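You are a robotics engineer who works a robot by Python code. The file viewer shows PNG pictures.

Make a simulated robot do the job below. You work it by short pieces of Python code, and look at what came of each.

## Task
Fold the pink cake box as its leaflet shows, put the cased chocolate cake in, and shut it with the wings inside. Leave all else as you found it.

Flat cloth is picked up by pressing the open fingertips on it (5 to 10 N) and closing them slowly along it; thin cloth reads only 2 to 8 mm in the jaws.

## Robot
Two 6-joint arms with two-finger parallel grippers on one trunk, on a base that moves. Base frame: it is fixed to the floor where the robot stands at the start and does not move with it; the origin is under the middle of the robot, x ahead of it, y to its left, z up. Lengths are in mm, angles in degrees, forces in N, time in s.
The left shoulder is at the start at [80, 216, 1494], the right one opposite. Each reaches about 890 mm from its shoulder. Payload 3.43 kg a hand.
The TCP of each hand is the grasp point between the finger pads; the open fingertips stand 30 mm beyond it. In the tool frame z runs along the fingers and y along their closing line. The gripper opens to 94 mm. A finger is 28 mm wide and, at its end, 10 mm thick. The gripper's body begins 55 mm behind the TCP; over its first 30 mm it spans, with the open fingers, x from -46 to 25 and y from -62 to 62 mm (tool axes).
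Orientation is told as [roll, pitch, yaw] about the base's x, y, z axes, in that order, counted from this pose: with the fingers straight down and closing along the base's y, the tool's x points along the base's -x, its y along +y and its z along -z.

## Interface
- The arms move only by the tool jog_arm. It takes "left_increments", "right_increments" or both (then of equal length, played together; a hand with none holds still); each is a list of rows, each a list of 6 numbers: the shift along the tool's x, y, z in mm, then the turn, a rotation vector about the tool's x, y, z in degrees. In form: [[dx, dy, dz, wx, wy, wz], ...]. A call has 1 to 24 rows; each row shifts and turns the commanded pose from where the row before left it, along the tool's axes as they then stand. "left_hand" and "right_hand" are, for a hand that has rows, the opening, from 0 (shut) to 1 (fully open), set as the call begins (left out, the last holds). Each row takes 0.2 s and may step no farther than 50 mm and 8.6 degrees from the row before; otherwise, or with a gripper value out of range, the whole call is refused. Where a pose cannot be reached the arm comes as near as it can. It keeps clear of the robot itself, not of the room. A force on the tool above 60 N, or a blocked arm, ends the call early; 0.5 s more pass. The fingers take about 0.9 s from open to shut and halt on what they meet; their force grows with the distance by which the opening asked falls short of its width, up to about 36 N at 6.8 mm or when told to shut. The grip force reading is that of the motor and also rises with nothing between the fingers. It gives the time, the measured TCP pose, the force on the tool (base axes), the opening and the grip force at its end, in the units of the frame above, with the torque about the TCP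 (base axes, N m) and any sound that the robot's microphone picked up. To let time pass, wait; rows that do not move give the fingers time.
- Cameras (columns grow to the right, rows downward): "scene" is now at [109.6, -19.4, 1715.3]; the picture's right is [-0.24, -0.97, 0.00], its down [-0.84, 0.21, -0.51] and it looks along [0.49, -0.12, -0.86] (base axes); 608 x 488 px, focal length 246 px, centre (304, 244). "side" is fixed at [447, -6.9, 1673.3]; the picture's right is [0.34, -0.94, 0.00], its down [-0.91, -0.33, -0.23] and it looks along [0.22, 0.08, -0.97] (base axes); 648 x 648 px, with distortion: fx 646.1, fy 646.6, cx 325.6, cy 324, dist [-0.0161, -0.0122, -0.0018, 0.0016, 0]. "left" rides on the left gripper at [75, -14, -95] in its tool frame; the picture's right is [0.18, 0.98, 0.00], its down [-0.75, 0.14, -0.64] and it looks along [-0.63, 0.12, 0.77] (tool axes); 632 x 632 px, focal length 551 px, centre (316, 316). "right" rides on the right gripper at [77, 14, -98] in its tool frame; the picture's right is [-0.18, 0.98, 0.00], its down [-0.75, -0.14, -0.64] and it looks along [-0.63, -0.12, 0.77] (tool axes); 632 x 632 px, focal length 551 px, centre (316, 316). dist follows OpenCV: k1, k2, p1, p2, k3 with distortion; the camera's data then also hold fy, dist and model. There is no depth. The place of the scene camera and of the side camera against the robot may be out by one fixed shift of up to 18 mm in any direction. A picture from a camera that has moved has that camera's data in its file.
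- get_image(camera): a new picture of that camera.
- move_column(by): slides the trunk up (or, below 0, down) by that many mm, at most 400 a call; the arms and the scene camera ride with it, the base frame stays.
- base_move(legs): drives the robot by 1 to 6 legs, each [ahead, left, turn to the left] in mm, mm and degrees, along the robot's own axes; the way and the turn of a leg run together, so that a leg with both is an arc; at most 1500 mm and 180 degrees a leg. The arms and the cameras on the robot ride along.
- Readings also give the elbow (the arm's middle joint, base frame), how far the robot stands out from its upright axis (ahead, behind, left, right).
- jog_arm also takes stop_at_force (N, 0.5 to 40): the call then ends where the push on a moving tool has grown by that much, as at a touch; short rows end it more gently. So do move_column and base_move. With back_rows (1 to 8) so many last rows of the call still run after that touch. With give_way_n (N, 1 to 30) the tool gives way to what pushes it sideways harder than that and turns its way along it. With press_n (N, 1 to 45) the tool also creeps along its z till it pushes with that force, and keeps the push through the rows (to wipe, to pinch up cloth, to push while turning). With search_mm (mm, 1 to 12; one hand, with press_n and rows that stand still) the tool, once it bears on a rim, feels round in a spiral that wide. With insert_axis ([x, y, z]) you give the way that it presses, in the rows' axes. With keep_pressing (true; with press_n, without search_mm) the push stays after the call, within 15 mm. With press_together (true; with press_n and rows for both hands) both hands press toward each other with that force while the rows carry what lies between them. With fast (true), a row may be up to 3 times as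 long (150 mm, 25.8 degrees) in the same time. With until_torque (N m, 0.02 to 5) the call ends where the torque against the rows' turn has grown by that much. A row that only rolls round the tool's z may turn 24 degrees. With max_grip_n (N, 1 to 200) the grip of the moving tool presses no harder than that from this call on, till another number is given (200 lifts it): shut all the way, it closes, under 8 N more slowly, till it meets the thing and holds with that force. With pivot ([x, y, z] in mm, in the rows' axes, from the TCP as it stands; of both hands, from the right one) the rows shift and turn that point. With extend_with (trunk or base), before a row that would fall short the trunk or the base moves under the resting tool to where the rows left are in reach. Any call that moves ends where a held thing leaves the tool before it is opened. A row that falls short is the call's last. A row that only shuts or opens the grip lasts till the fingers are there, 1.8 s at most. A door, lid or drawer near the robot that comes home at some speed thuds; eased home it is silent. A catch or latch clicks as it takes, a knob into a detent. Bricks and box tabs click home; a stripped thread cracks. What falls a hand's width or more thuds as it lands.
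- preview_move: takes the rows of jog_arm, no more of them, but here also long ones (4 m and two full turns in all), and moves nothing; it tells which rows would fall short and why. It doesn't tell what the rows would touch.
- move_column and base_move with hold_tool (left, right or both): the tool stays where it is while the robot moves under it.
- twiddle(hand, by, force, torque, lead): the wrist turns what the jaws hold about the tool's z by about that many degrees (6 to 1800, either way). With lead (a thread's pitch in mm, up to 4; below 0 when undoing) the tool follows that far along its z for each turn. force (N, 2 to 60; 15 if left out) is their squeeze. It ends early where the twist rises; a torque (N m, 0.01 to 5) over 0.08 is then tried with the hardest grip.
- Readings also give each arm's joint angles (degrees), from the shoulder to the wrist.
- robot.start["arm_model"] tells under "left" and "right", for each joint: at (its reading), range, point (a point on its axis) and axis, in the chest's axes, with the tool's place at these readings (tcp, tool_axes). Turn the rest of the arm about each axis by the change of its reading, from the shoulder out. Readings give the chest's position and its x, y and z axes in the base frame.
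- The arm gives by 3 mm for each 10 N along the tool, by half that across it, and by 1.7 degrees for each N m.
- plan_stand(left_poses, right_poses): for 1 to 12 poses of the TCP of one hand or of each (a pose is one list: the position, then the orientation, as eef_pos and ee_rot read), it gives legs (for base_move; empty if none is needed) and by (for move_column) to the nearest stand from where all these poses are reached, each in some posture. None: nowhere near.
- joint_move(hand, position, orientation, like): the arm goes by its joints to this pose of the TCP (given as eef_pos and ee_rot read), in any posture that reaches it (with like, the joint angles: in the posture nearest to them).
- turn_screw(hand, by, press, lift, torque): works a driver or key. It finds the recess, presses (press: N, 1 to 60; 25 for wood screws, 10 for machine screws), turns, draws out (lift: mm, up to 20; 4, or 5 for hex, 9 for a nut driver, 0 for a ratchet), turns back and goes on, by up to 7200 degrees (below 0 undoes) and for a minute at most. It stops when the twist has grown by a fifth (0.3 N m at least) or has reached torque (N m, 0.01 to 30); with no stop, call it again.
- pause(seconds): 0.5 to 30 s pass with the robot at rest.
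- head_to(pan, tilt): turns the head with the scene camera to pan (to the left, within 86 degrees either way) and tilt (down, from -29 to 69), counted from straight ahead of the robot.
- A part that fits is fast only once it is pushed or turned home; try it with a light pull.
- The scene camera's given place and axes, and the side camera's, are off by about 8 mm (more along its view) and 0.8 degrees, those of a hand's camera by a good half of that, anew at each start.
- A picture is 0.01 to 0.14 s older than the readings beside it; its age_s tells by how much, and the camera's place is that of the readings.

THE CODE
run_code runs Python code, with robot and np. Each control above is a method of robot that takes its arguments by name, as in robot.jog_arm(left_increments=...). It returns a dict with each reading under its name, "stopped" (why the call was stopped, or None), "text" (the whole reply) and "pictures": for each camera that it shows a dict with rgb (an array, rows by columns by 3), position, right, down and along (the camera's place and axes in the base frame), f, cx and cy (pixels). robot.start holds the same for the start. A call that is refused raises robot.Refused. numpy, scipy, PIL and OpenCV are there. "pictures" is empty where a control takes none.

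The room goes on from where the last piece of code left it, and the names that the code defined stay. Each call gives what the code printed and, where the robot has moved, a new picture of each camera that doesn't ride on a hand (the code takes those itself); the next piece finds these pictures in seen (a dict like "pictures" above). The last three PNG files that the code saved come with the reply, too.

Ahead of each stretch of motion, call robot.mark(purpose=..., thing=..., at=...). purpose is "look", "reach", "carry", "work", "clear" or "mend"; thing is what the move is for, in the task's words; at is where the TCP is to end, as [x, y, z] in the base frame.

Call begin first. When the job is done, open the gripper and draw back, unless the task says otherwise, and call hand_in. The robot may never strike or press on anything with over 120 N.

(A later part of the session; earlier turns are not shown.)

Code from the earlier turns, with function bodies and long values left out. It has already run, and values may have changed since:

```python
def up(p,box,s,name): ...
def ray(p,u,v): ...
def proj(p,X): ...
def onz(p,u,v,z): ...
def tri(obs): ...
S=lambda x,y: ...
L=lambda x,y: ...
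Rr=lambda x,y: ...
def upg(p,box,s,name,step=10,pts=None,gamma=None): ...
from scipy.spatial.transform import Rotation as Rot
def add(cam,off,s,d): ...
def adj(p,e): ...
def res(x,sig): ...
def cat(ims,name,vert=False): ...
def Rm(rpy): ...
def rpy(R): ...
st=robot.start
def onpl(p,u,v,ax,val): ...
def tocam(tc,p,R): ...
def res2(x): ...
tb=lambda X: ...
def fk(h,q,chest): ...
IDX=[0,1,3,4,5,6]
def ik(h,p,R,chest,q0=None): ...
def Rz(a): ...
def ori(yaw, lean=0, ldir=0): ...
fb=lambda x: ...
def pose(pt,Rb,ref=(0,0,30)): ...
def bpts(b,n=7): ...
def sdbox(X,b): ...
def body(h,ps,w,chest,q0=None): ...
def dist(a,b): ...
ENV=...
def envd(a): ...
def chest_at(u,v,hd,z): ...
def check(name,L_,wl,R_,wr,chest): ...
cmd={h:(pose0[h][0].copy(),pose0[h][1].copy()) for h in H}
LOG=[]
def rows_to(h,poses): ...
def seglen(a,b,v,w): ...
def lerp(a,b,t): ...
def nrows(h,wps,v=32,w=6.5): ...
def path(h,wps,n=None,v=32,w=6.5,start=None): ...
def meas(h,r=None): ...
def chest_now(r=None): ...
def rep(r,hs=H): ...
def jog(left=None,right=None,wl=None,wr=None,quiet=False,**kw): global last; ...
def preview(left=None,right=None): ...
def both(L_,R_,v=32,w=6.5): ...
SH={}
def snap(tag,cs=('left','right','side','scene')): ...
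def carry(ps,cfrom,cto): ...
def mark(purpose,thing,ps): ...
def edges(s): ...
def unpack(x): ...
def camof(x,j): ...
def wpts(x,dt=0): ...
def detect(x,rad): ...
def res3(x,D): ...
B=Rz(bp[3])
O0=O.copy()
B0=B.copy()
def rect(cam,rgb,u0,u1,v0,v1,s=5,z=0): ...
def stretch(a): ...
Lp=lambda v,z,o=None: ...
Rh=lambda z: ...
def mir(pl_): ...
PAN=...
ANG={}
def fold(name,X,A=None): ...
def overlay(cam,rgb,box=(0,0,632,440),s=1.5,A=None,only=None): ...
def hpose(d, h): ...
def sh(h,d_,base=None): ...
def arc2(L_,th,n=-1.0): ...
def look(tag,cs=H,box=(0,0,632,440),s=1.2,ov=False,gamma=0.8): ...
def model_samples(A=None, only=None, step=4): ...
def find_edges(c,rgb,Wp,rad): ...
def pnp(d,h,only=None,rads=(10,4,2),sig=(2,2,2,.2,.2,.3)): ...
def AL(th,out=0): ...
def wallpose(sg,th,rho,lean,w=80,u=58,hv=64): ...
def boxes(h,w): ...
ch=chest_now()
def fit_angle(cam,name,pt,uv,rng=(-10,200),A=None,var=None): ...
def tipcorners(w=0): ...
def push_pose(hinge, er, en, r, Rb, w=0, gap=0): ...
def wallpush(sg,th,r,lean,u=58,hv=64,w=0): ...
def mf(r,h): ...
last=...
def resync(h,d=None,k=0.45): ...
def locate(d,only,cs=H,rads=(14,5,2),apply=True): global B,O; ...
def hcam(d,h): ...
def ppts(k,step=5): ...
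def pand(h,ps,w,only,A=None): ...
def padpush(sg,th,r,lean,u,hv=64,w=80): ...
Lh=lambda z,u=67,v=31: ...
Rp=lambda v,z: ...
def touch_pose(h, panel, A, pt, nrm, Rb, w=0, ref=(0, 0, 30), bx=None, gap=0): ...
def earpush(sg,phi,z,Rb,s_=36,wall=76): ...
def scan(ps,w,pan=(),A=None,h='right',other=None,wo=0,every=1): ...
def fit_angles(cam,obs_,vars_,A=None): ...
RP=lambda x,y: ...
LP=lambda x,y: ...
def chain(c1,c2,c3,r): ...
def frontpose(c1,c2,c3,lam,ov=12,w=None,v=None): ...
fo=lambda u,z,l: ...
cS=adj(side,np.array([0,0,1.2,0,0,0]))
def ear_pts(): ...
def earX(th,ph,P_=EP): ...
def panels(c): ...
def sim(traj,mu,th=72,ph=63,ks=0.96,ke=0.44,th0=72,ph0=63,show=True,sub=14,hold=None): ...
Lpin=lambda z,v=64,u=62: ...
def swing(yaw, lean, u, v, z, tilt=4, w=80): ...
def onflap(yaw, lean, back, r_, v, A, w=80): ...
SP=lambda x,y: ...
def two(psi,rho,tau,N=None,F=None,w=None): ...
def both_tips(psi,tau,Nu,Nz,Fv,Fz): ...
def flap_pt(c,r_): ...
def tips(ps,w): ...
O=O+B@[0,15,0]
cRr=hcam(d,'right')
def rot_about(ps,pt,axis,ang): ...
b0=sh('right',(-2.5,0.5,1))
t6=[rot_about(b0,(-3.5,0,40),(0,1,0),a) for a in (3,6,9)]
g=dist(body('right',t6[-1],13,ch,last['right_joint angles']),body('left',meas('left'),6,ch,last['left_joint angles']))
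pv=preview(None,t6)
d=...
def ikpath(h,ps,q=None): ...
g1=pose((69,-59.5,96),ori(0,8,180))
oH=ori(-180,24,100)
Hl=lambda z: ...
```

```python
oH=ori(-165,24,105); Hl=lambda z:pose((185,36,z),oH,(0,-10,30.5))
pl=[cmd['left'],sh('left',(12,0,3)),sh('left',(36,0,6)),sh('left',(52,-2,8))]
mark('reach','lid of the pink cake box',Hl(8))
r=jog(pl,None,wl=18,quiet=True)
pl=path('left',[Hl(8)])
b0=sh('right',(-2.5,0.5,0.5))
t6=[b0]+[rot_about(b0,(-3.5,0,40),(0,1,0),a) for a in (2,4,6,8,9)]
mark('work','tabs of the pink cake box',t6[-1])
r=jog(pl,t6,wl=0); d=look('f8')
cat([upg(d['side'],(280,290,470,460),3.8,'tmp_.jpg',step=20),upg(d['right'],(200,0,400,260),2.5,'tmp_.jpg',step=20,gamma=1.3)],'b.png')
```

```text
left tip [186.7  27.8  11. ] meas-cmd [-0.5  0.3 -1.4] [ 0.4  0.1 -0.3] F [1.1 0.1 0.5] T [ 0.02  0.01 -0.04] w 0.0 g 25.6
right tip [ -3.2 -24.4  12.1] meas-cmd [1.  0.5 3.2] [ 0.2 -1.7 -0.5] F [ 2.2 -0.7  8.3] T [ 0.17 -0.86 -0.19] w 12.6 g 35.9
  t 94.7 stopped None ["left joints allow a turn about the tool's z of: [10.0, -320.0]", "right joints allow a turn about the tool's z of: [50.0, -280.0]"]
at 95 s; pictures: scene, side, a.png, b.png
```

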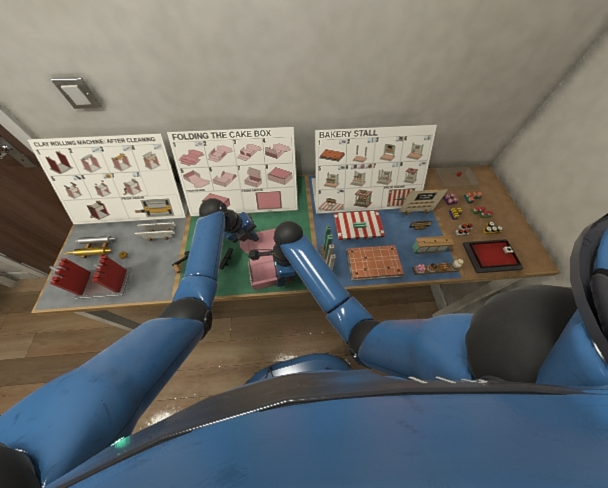

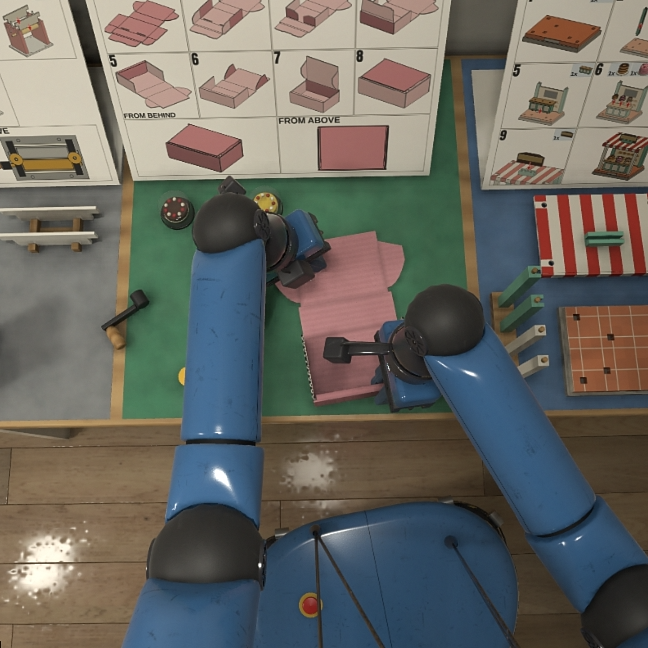

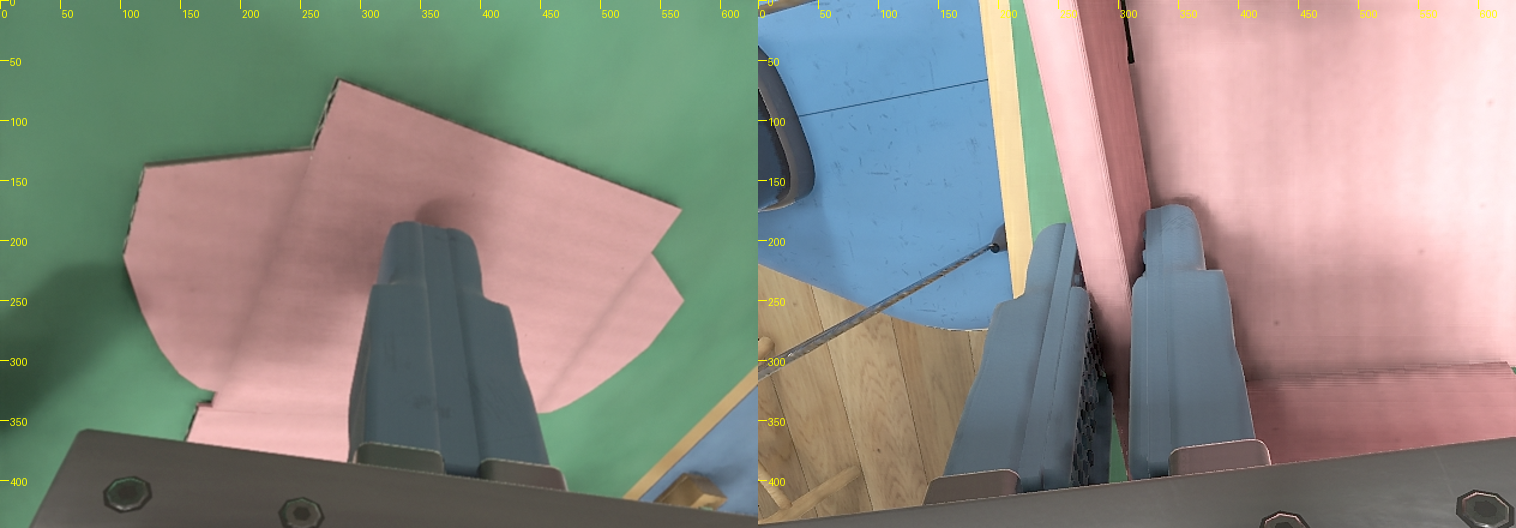

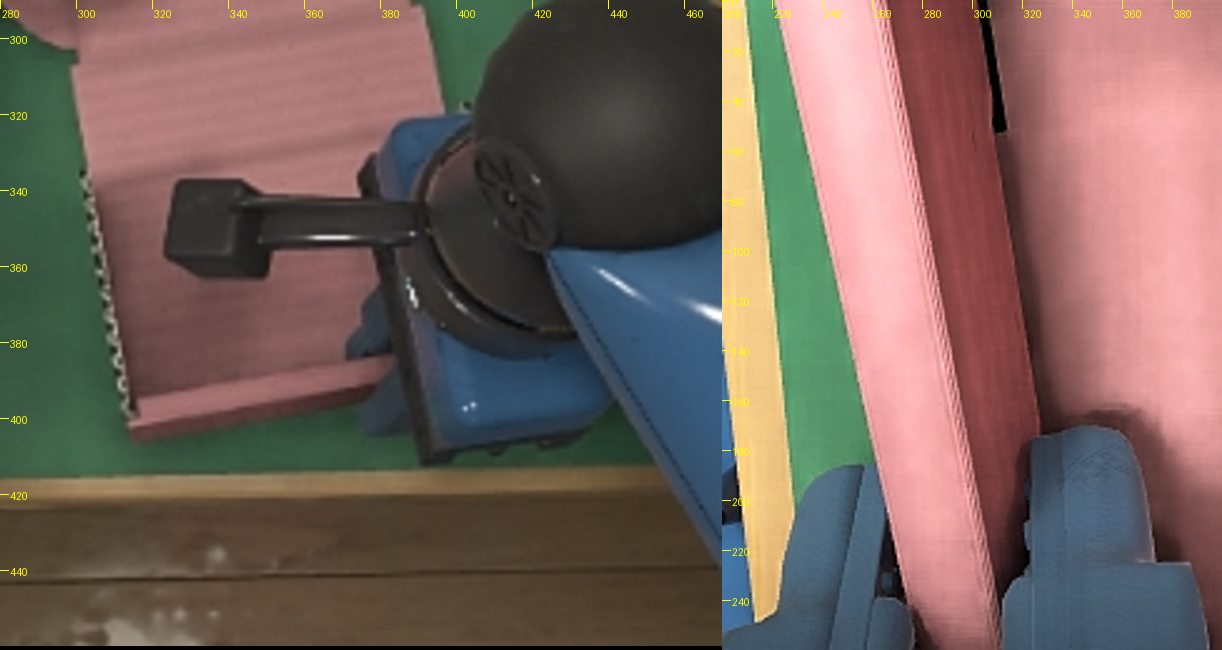

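```python
for c_,r_ in LOG[-4:]: print([k for k in r_ if k not in st])
pr=[cmd['right'],cmd['right'],sh('right',(0,0,-1.5)),sh('right',(0,0,-3)),sh('right',(0,0,-4)),sh('right',(0,0,-4))]
mark('work','tabs of the pink cake box',pr[-1])
r=jog(None,pr,wr=0,max_grip_n=9); d=look('f9')
cat([upg(d['side'],(280,290,470,460),3.8,'tmp_.jpg',step=20),upg(d['right'],(200,0,400,260),2.5,'tmp_.jpg',step=20,gamma=1.3)],'b.png')
```

```text
["right joints allow a turn about the tool's z of"]
['left_mean force', 'right_mean force', "right joints allow a turn about the tool's z of"]
["left joints allow a turn about the tool's z of"]
["left joints allow a turn about the tool's z of", "right joints allow a turn about the tool's z of"]
left tip [184.9  27.5  12.3] meas-cmd [-2.3  0.  -0.1] [ 0.4  0.1 -0.4] F [ 0.1  0.  -0.9] T [-0.05 -0.03  0.  ] w 0.0 g 25.2
right tip [ -6.1 -24.   10.9] meas-cmd [-1.3  1.   5.9] [-0.1 -0.7 -0.3] F [-0.8 -1.7 14. ] T [-0.16 -0.27 -0.02] w 14.8 g 10.8
  t 96.1 stopped None ["right joints allow a turn about the tool's z of: [50.0, -280.0]"]
at 96 s; pictures: scene, side, a.png, b.png
```

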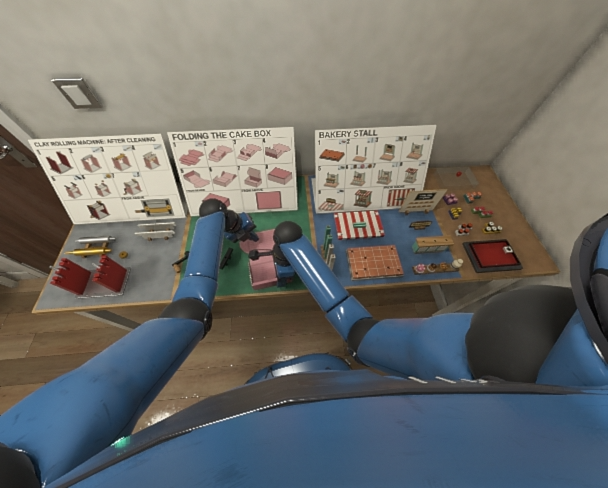

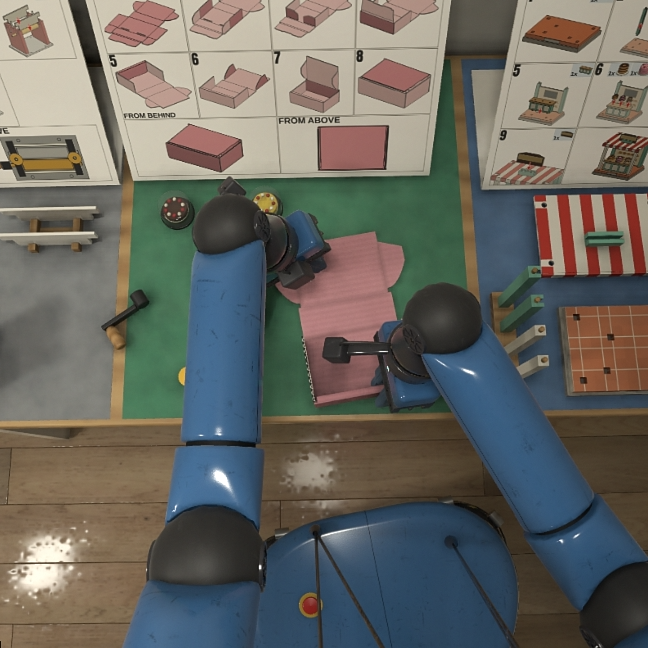

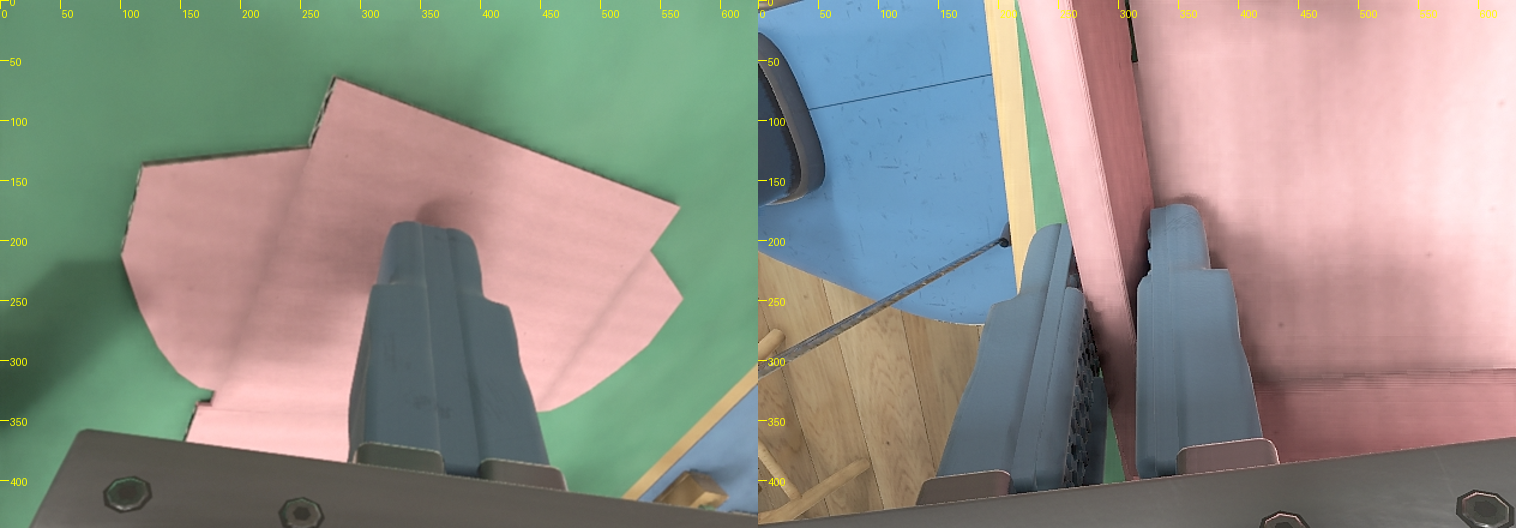

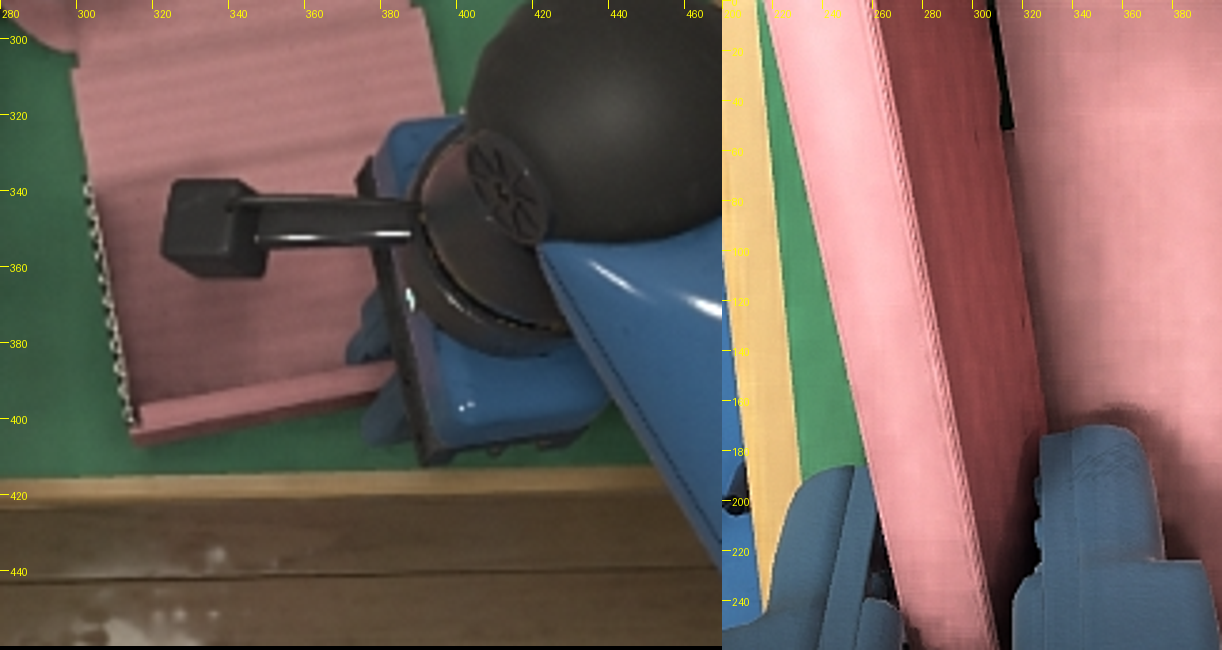

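```python
print([l for c_,r_ in LOG for l in r_['text'].split('\n') if any(w_ in l.lower() for w_ in('sound','click','heard','thud'))])
pr=[sh('right',(0,0,-z)) for z in (2,4,6,7,7)]
mark('work','tabs of the pink cake box',pr[-1])
r=jog(None,pr); d=look('f10')
cat([upg(SH[t]['right'],(200,0,400,260),2.5,'tmp_.jpg',step=20,gamma=1.3) for t in('f8','f9','f10')],'b.png')
```

```text
[]
left tip [184.7  27.8  12.7] meas-cmd [-2.5  0.2  0.3] [ 0.4  0.  -0.4] F [ 0.5 -0.7 -0.4] T [ 0.01 -0.02 -0.01] w 0.0 g 25.7
right tip [ -5.1 -23.4   4.6] meas-cmd [-0.4  1.4  6.6] [ 0.3 -0.8 -0.1] F [-2.5  0.9 18.5] T [-0.11 -0.32  0.  ] w 15.3 g 9.5
  t 97.4 stopped None ["right joints allow a turn about the tool's z of: [50.0, -280.0]", 'heard: click, click']
at 97 s; pictures: scene, side, a.png, b.png
```

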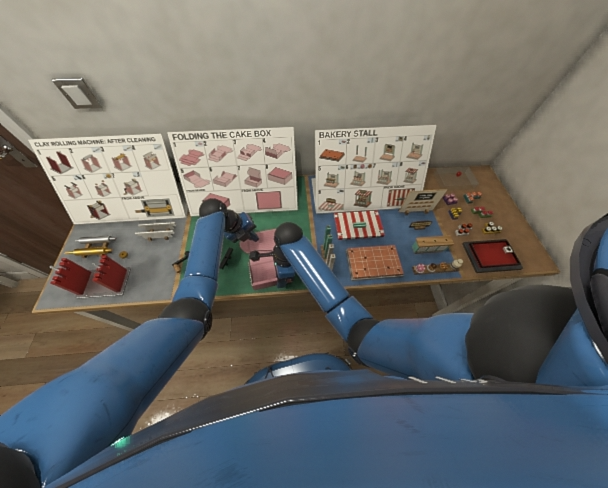

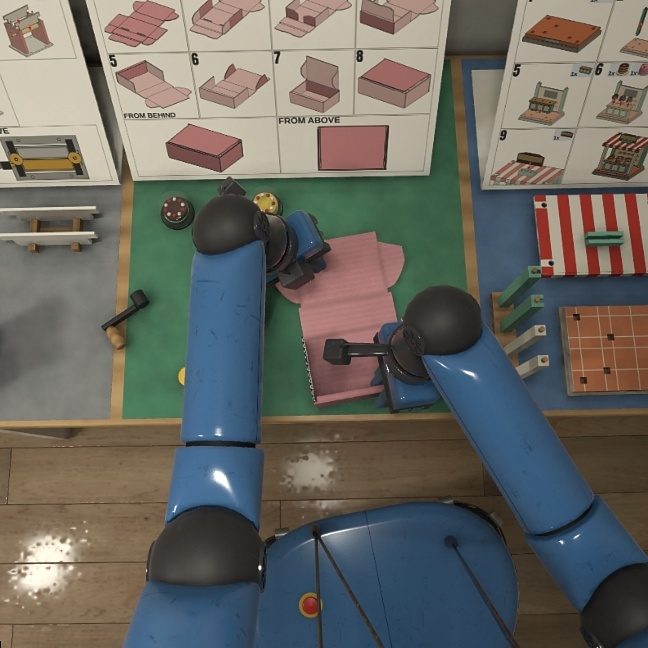

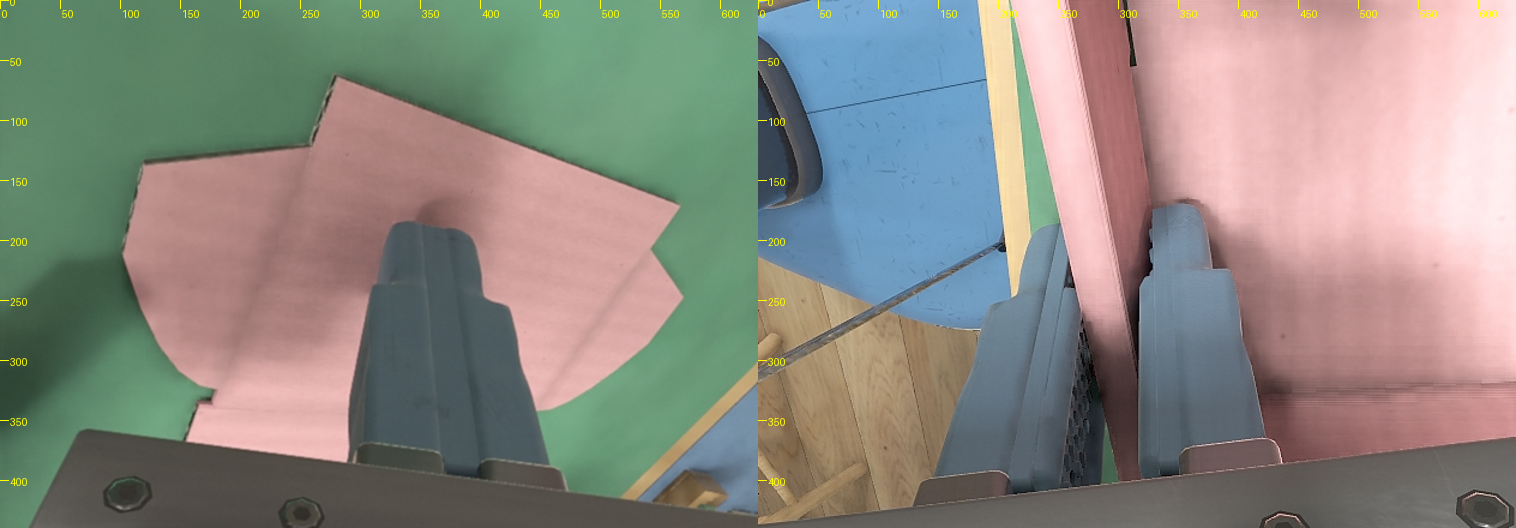

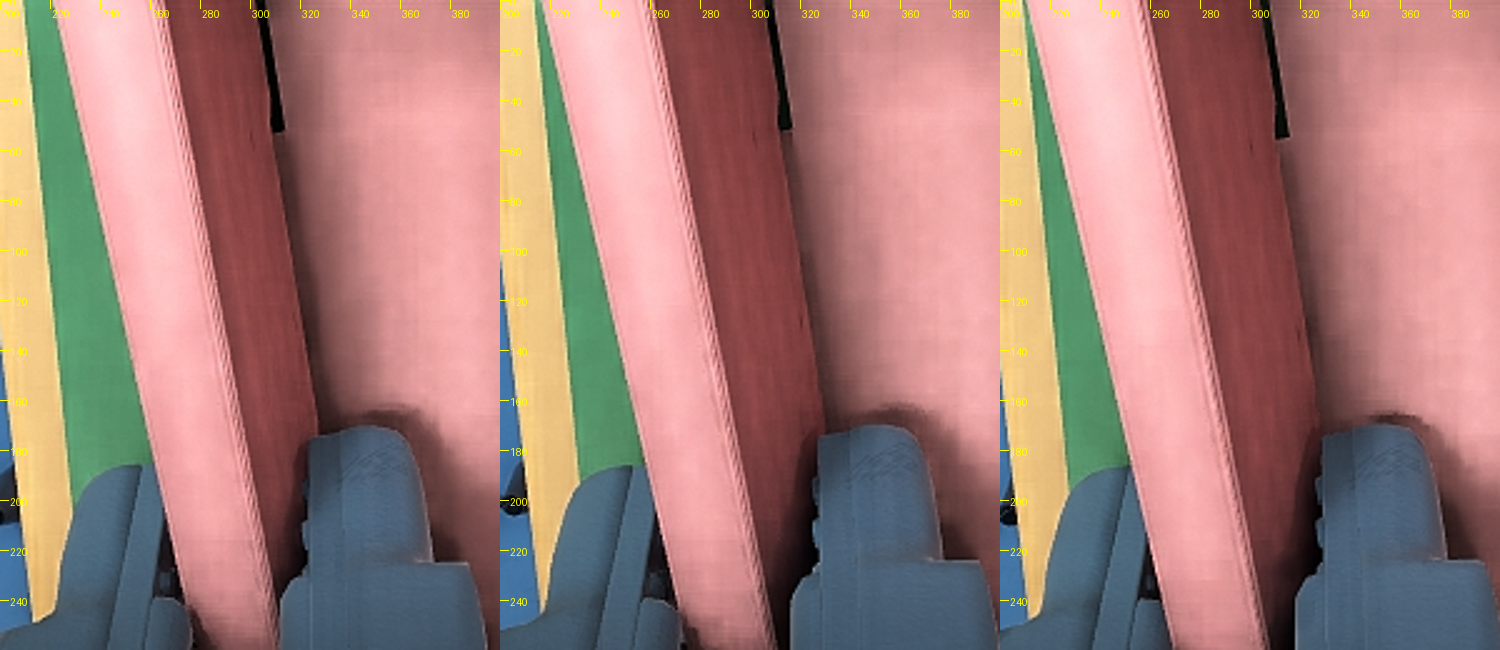

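```python
C=locate(d,['wR','wL','lid','back'],('side','left'),rads=(14,8,3,2))
ANG.update(sL=88,sR=88,front=90,top=90,inner=90)
WW=68; uW=185; oW=ori(0,3.1,-90); Wp=lambda v,z:pose((uW,v,z),oW,(0,-WW/2,30))
up1=sh('right',(0,0,6))
pr=[up1,up1,up1,sh('right',(3,0,22)),sh('right',(6,0,46))]
pr+=path('right',[pose((14,-30,58),ori(-80,9,-70)),pose((70,-45,58),ori(-48,6,-80)),pose((140,-58,48),ori(-14,4,-90)),Wp(-95,8)],start=pr[-1],w=7.6)+[Wp(-94,2),Wp(-94,-1)]
pl=[Hl(3),Hl(-3),Hl(-8),Hl(-12)]
print(len(pr),np.linalg.norm(np.array(rows_to('right',pr))[:,3:],axis=1).max())
scan(pr[2:],WW,['sR','top'],other=Hl(0),every=2); pv=preview(pl,pr)
```

```text
locate n [51, 62] res 0.23 move [-2.87  0.7   0.18] cam [-0.4 -0.4 -0.2  1.2  1.9 -0.2]
21 7.165284019266848
0 [ -2. -26.   4.] gap 65 ('posts', 64) m 13 e 0 {'sR': 14, 'top': 27}
2 [  4. -26.  44.] gap 52 ('posts', 80) m 6 e 0 {'sR': 23, 'top': 28}
4 [ 12. -29.  56.] gap 47 ('posts', 87) m 7 e 0 {'sR': 29, 'top': 21}
6 [ 35. -36.  58.] gap 50 ('posts', 87) m 8 e 0 {'sR': 15, 'top': 14}
8 [ 60. -42.  58.] gap 59 ('posts', 82) m 9 e 0 {'sR': 15, 'top': 20}
10 [ 88. -48.  55.] gap 47 ('posts', 76) m 11 e 0 {'sR': 13, 'top': 47}
12 [117. -54.  51.] gap 32 ('posts', 72) m 14 e 0 {'sR': 16, 'top': 85}
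14 [151. -59.  39.] gap 25 ('posts', 69) m 19 e 0 {'sR': 49, 'top': 127}
16 [185. -61.  10.] gap 26 ('posts', 74) m 29 e 0 {'sR': 88, 'top': 117}
18 [185. -60.   1.] gap 25 ('posts', 73) m 31 e 0 {'sR': 81, 'top': 111}
PREVIEW ['every row is in reach']
at 97 s; pictures: scene, side
```

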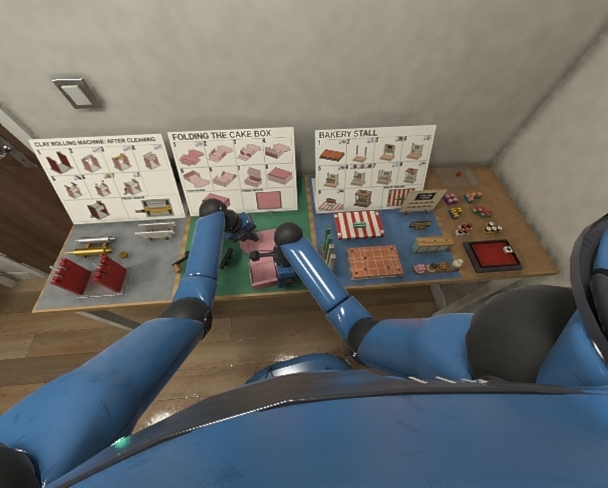

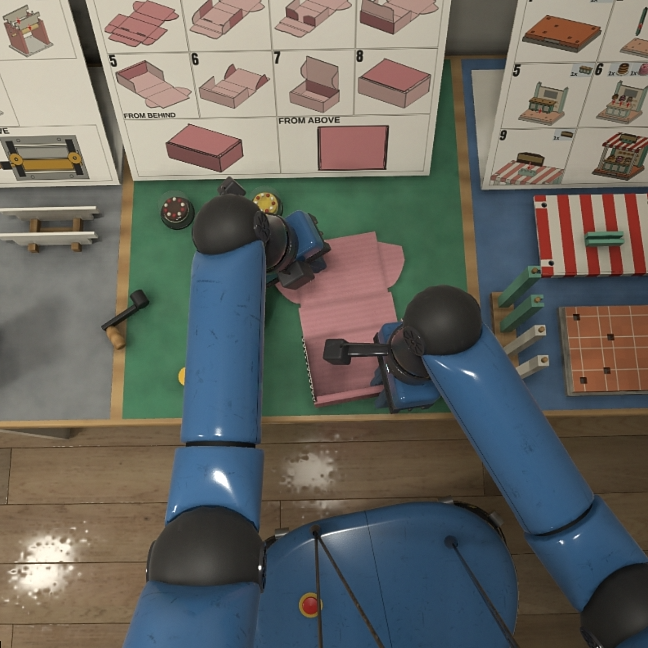

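```python
un=lambda a,z,du=0:sh('right',(du,0,z),rot_about(cmd['right'],(1,0,30),(0,1,0),-a))
pr=[un(0,6),un(3,10),un(6,14),un(8,30,1),un(8,52,3)]
pr+=path('right',[pose((14,-30,58),ori(-80,9,-80)),pose((70,-45,58),ori(-48,6,-85)),pose((140,-58,48),ori(-14,4,-90)),Wp(-95,8)],start=pr[-1],w=7.8)+[Wp(-94,2),Wp(-94,-1.5)]
mark('reach','right wing of the pink cake box',pr[-1])
r=jog(pl,pr+[pr[-1]]*2,wr=WW,max_grip_n=200); print(mf(r,'left'),mf(r,'right'),np.array(r['right_torque'])@B)
d=look('g1'); upg(d['side'],(280,290,470,460),4,'b.png',step=20)
p,R=pnp(d,'right',only=['back','wR','lid']); print('pad tip',tb(p+R@[14,-34.2,30]),tb(p+R@[-14,-34.2,30]),'inner',tb(p+R@[0,34.2,30]))
```

```text
left tip [186.6  26.1   1.1] meas-cmd [-0.7 -1.4  8.6] [ 0.1 -0.1  0.1] F [-5.3  0.7 20.1] T [-0.07  0.18  0.01] w 0.0 g 25.6
right tip [182.4 -58.7  -0.6] meas-cmd [-2.6  1.3 -1. ] [-0.  -0.   0.1] F [-0.   0.1 -0.4] T [-0.01 -0.01  0.04] w 67.9 g 0.0
  t 102.5 stopped None ['left_mean force: [-5.01, -1.66, 19.98]', 'right_mean force: [0.01, -0.08, -0.2]', "left joints allow a turn about the tool's z of: [10.0, -330.0]", "right joints allow a turn about the tool's z of: [150.0, -180.0]"]
[-5.16  1.1  19.98] [-0.03 -0.07 -0.2 ] [-0.01 -0.01  0.04]
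right pnp n 2 res 0.05 shift [-1.51 -1.75 -0.79] [-0.    0.01  0.02]
pad tip [167.35 -94.7   -2.97] [195.35 -94.68  -2.98] inner [181.31 -26.39   0.72]
at 103 s; pictures: scene, side, a.png, b.png
```

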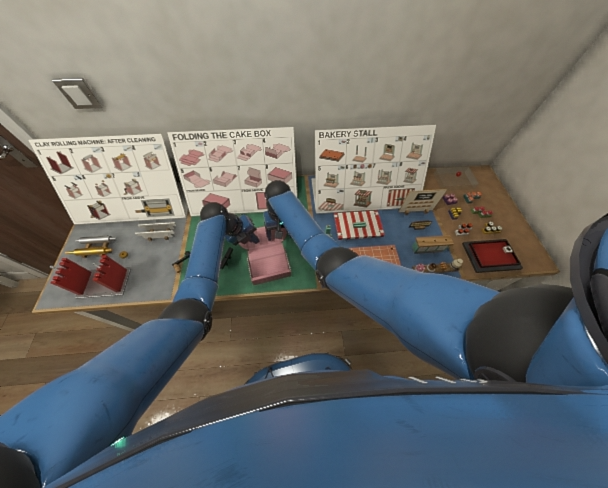

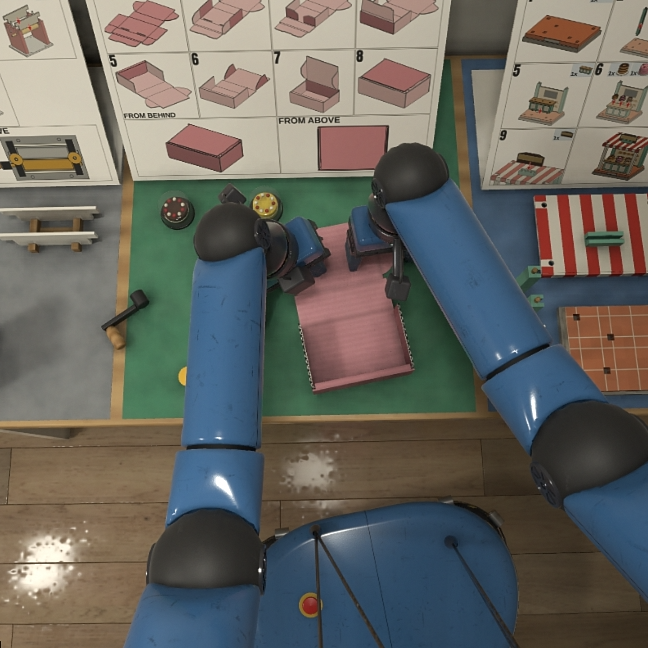

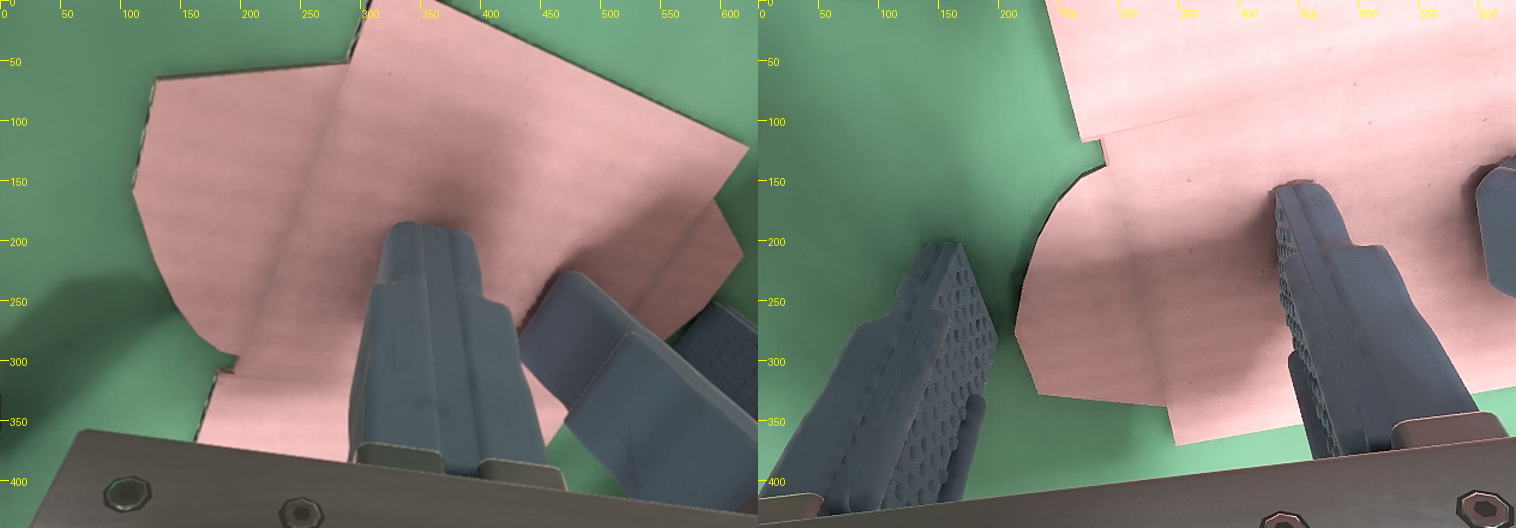

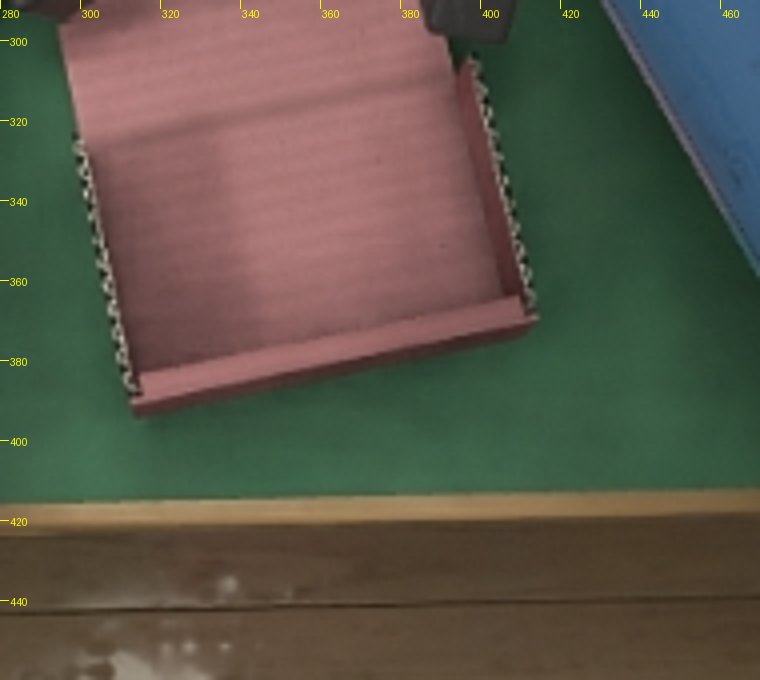

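```python
cRr=hcam(d,'right'); X1=tb(onz(cRr,*RP(1175,446),O[2])); X2=tb(onz(cRr,*RP(1082,143),O[2])); print(X1,X2)
ang=np.degrees(np.arctan2(*(X1-X2)[[1,0]])-np.arctan2(4.5,89.5)); Bn=B@Rz(ang); O=fb(X2)-Bn@[132.9,-64,0]; B=Bn
C=locate(d,['wR','wL','lid','back'],('side','left','right'),rads=(12,6,3,2))
p,R=pnp(d,'right',only=['back','wR','lid']); pt=tb(p+R@[0,-34.2,30]); ct=tb(cmd['right'][0]+cmd['right'][1]@[0,-34,30]); print('pad tip',pt,'cmd',ct)
p,R=pnp(d,'left',only=['back','wR','wL','lid']); print('hold',tb(p+R@[0,-10,30.5]))
for k in ('lemon','bar1','bar2','posts'): print(k,tb(O0+B0@ENV[k][0]))
```

```text
[241.94 -55.58   0.  ] [153.17 -61.8    0.  ]
locate n [24, 49, 32] res 0.35 move [-0.1  -0.47  0.33] cam [-0.2 -0.8 -0.   0.4  2.1 -0.1  0.   0.4  0.4]
right pnp n 32 res 0.27 shift [0.02 0.56 1.81] [ 0.08 -0.12  0.15]
pad tip [161.7  -95.57  -0.42] cmd [163.64 -97.29  -1.5 ]
left pnp n 50 res 0.26 shift [1.32 2.4  2.21] [ 0.32 -0.15 -0.09]
hold [167.18  34.25  -0.56]
lemon [267.95  79.08  -1.2 ]
bar1 [110.13 138.32  -1.2 ]
bar2 [217.55 157.63  -1.2 ]
posts [  13.26 -196.77   -1.2 ]
at 103 s; pictures: none, as the robot has not moved
```

```python
cmd['right']=sh('right',(-1.9,1.5,0.4)); uW=181
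pr=[Wp(-94,0),Wp(-93,-2),Wp(-92.5,-3.2)]; pr=[lerp(cmd['right'],pr[0],0.5)]+pr
WR=lambda th,rho,ln:wallpose(-1,th,rho,ln,WW,uW,59.5)
push=[Wp(v,-3.2) for v in(-91,-88,-85.7)]
sweep=[WR(*q) for q in((52,27.8,7),(63,28,12),(74,28.3,17),(85,28.5,21),(94,28.5,23))]
pv=preview(None,pr+push+sweep); check('end',meas('left'),0,sweep[-1],WW,ch)
if 'every row' in pv['text']:
    mark('work','right wing of the pink cake box',sweep[-1])
    r=jog([sh('left',(0,0,-2)),sh('left',(0,0,-3.5))],pr+push)
    d=snap('g2',('right',)); p,R=pnp(d,'right',only=['back','wR','lid']); print('pad tip',tb(p+R@[0,-34.8,30]),'inner',tb(p+R@[0,34.2,30]))
    f=np.array(r['right_force'])@B
    if r['right_grip_force']>3 and f[2]>0.5:
        baseR=cmd['right']
        def AW(th,out=0):
            a=arc2(32,th,0)-arc2(32,0,0); return sh('right',(0,-a[0]-out,a[1]),baseR)
        r=jog(None,[AW(t,o) for t,o in ((2,0),(7,0),(14,0),(22,0),(30,0),(39,0.6))])
    d=look('g3')
```

```text
PREVIEW ['every row is in reach']
end: gap 8 | L ('bar1', 33) low 58 q [ -11.   28.   58.   22.  -76. -157.] e0 m15 | R ('lemon', 66) low 99 q [-10.  35.  52.  23. -85.   7.] e0 m30
left tip [168.5  22.7   0.7] meas-cmd [-0.7 -1.4 11.7] [ 0.2 -0.3  0.2] F [-5.3  2.9 26.2] T [ 0.    0.21 -0.03] w 0.0 g 25.3
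right tip [180.9 -57.4  -0.4] meas-cmd [-0.1 -5.3  1. ] [-0.7 -0.1  0.1] F [ 1.5 -9.   2.8] T [-0.4  -0.04  0.01] w 69.3 g 4.6
  t 104.3 stopped None ["left joints allow a turn about the tool's z of: [10.0, -330.0]", "right joints allow a turn about the tool's z of: [150.0, -180.0]"]
right pnp n 25 res 0.19 shift [-0.52  0.75  1.43] [ 0.12 -0.06  0.22]
pad tip [181.21 -91.16  -0.29] inner [180.92 -22.23   2.76]
left tip [168.5  22.5   0.7] meas-cmd [-0.6 -1.3 11.6] [-0.2 -0.3  0.1] F [-6.3 -0.5 26.1] T [-0.08  0.2  -0.01] w 0.0 g 24.9
right tip [180.5 -46.6  16.7] meas-cmd [-0.5 -1.5 -2.1] [0.1 0.  0.2] F [-0.2  0.  -0.4] T [-0.02 -0.01  0.02] w 68.1 g 0.1
  t 106.1 stopped None ["right joints allow a turn about the tool's z of: [150.0, -180.0]"]
at 106 s; pictures: scene, side, a.png
```

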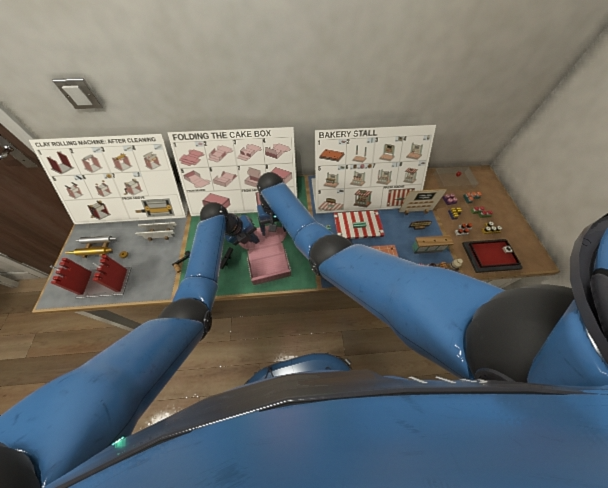

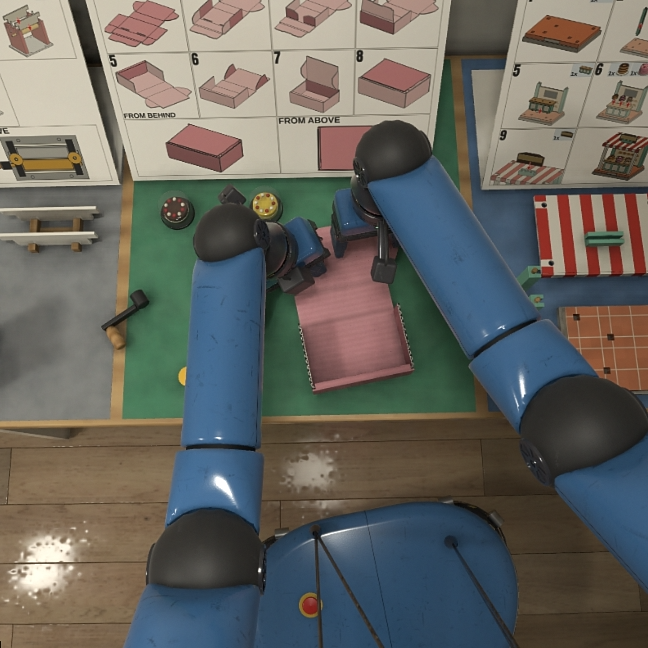

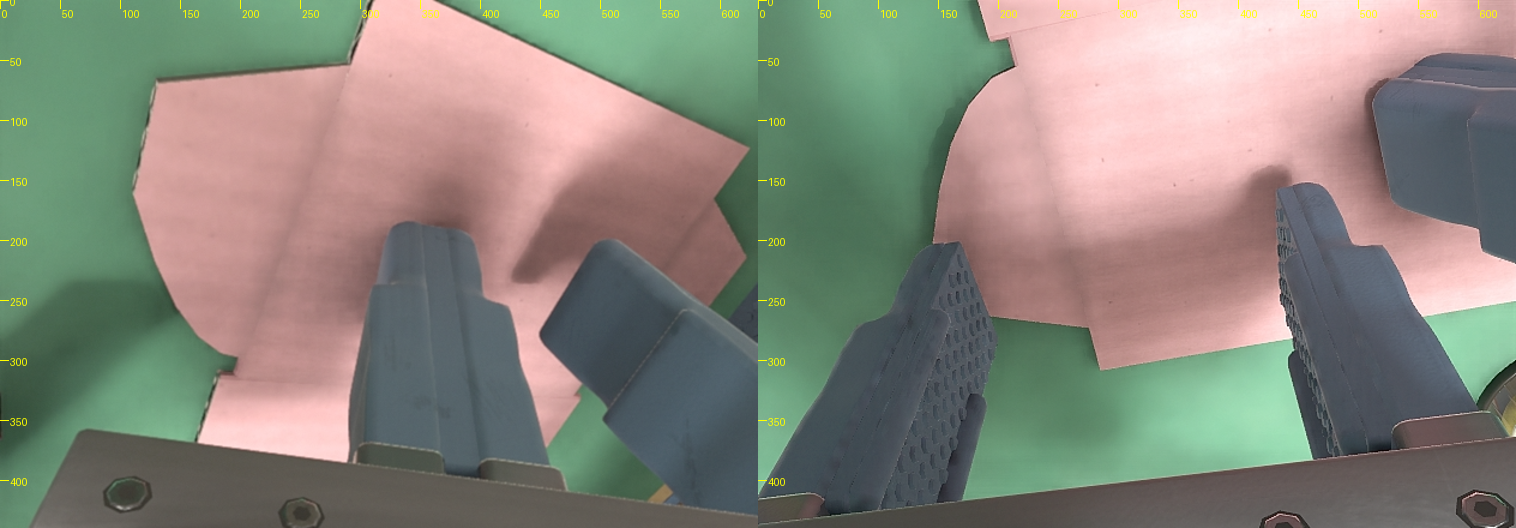

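```python
print(PAN.keys() if hasattr(PAN,'keys') else PAN); print(ANG)
print(O,B)
d=look('g4')
```

```text
dict_keys(['floor', 'slL', 'slR', 'sL', 'sR', 'eL', 'eR', 'front', 'top', 'inner', 'back', 'lid', 'wL', 'wR'])
{'sL': 88, 'sR': 88, 'eR': 90, 'eL': 90, 'front': 90, 'top': 90, 'inner': 90}
[580.29  -9.77 822.79] [[ 0.85 -0.53  0.  ]
 [ 0.53  0.85  0.  ]
 [ 0.    0.    1.  ]]
at 106 s; pictures: a.png
```

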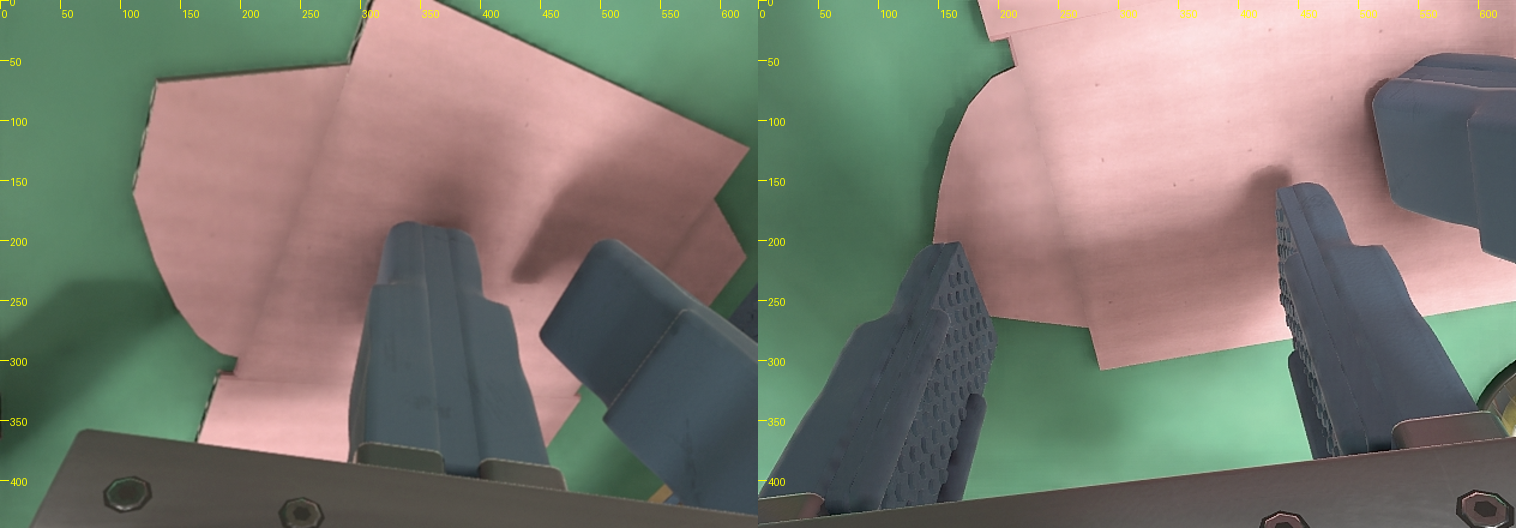

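```python
upg(d['side'],(0,0,648,648),1.7,'b.png',step=50)
upg(d['scene'],(100,50,500,350),2.5,'c.png',step=50)
```

```text
at 106 s; pictures: b.png, c.png
```

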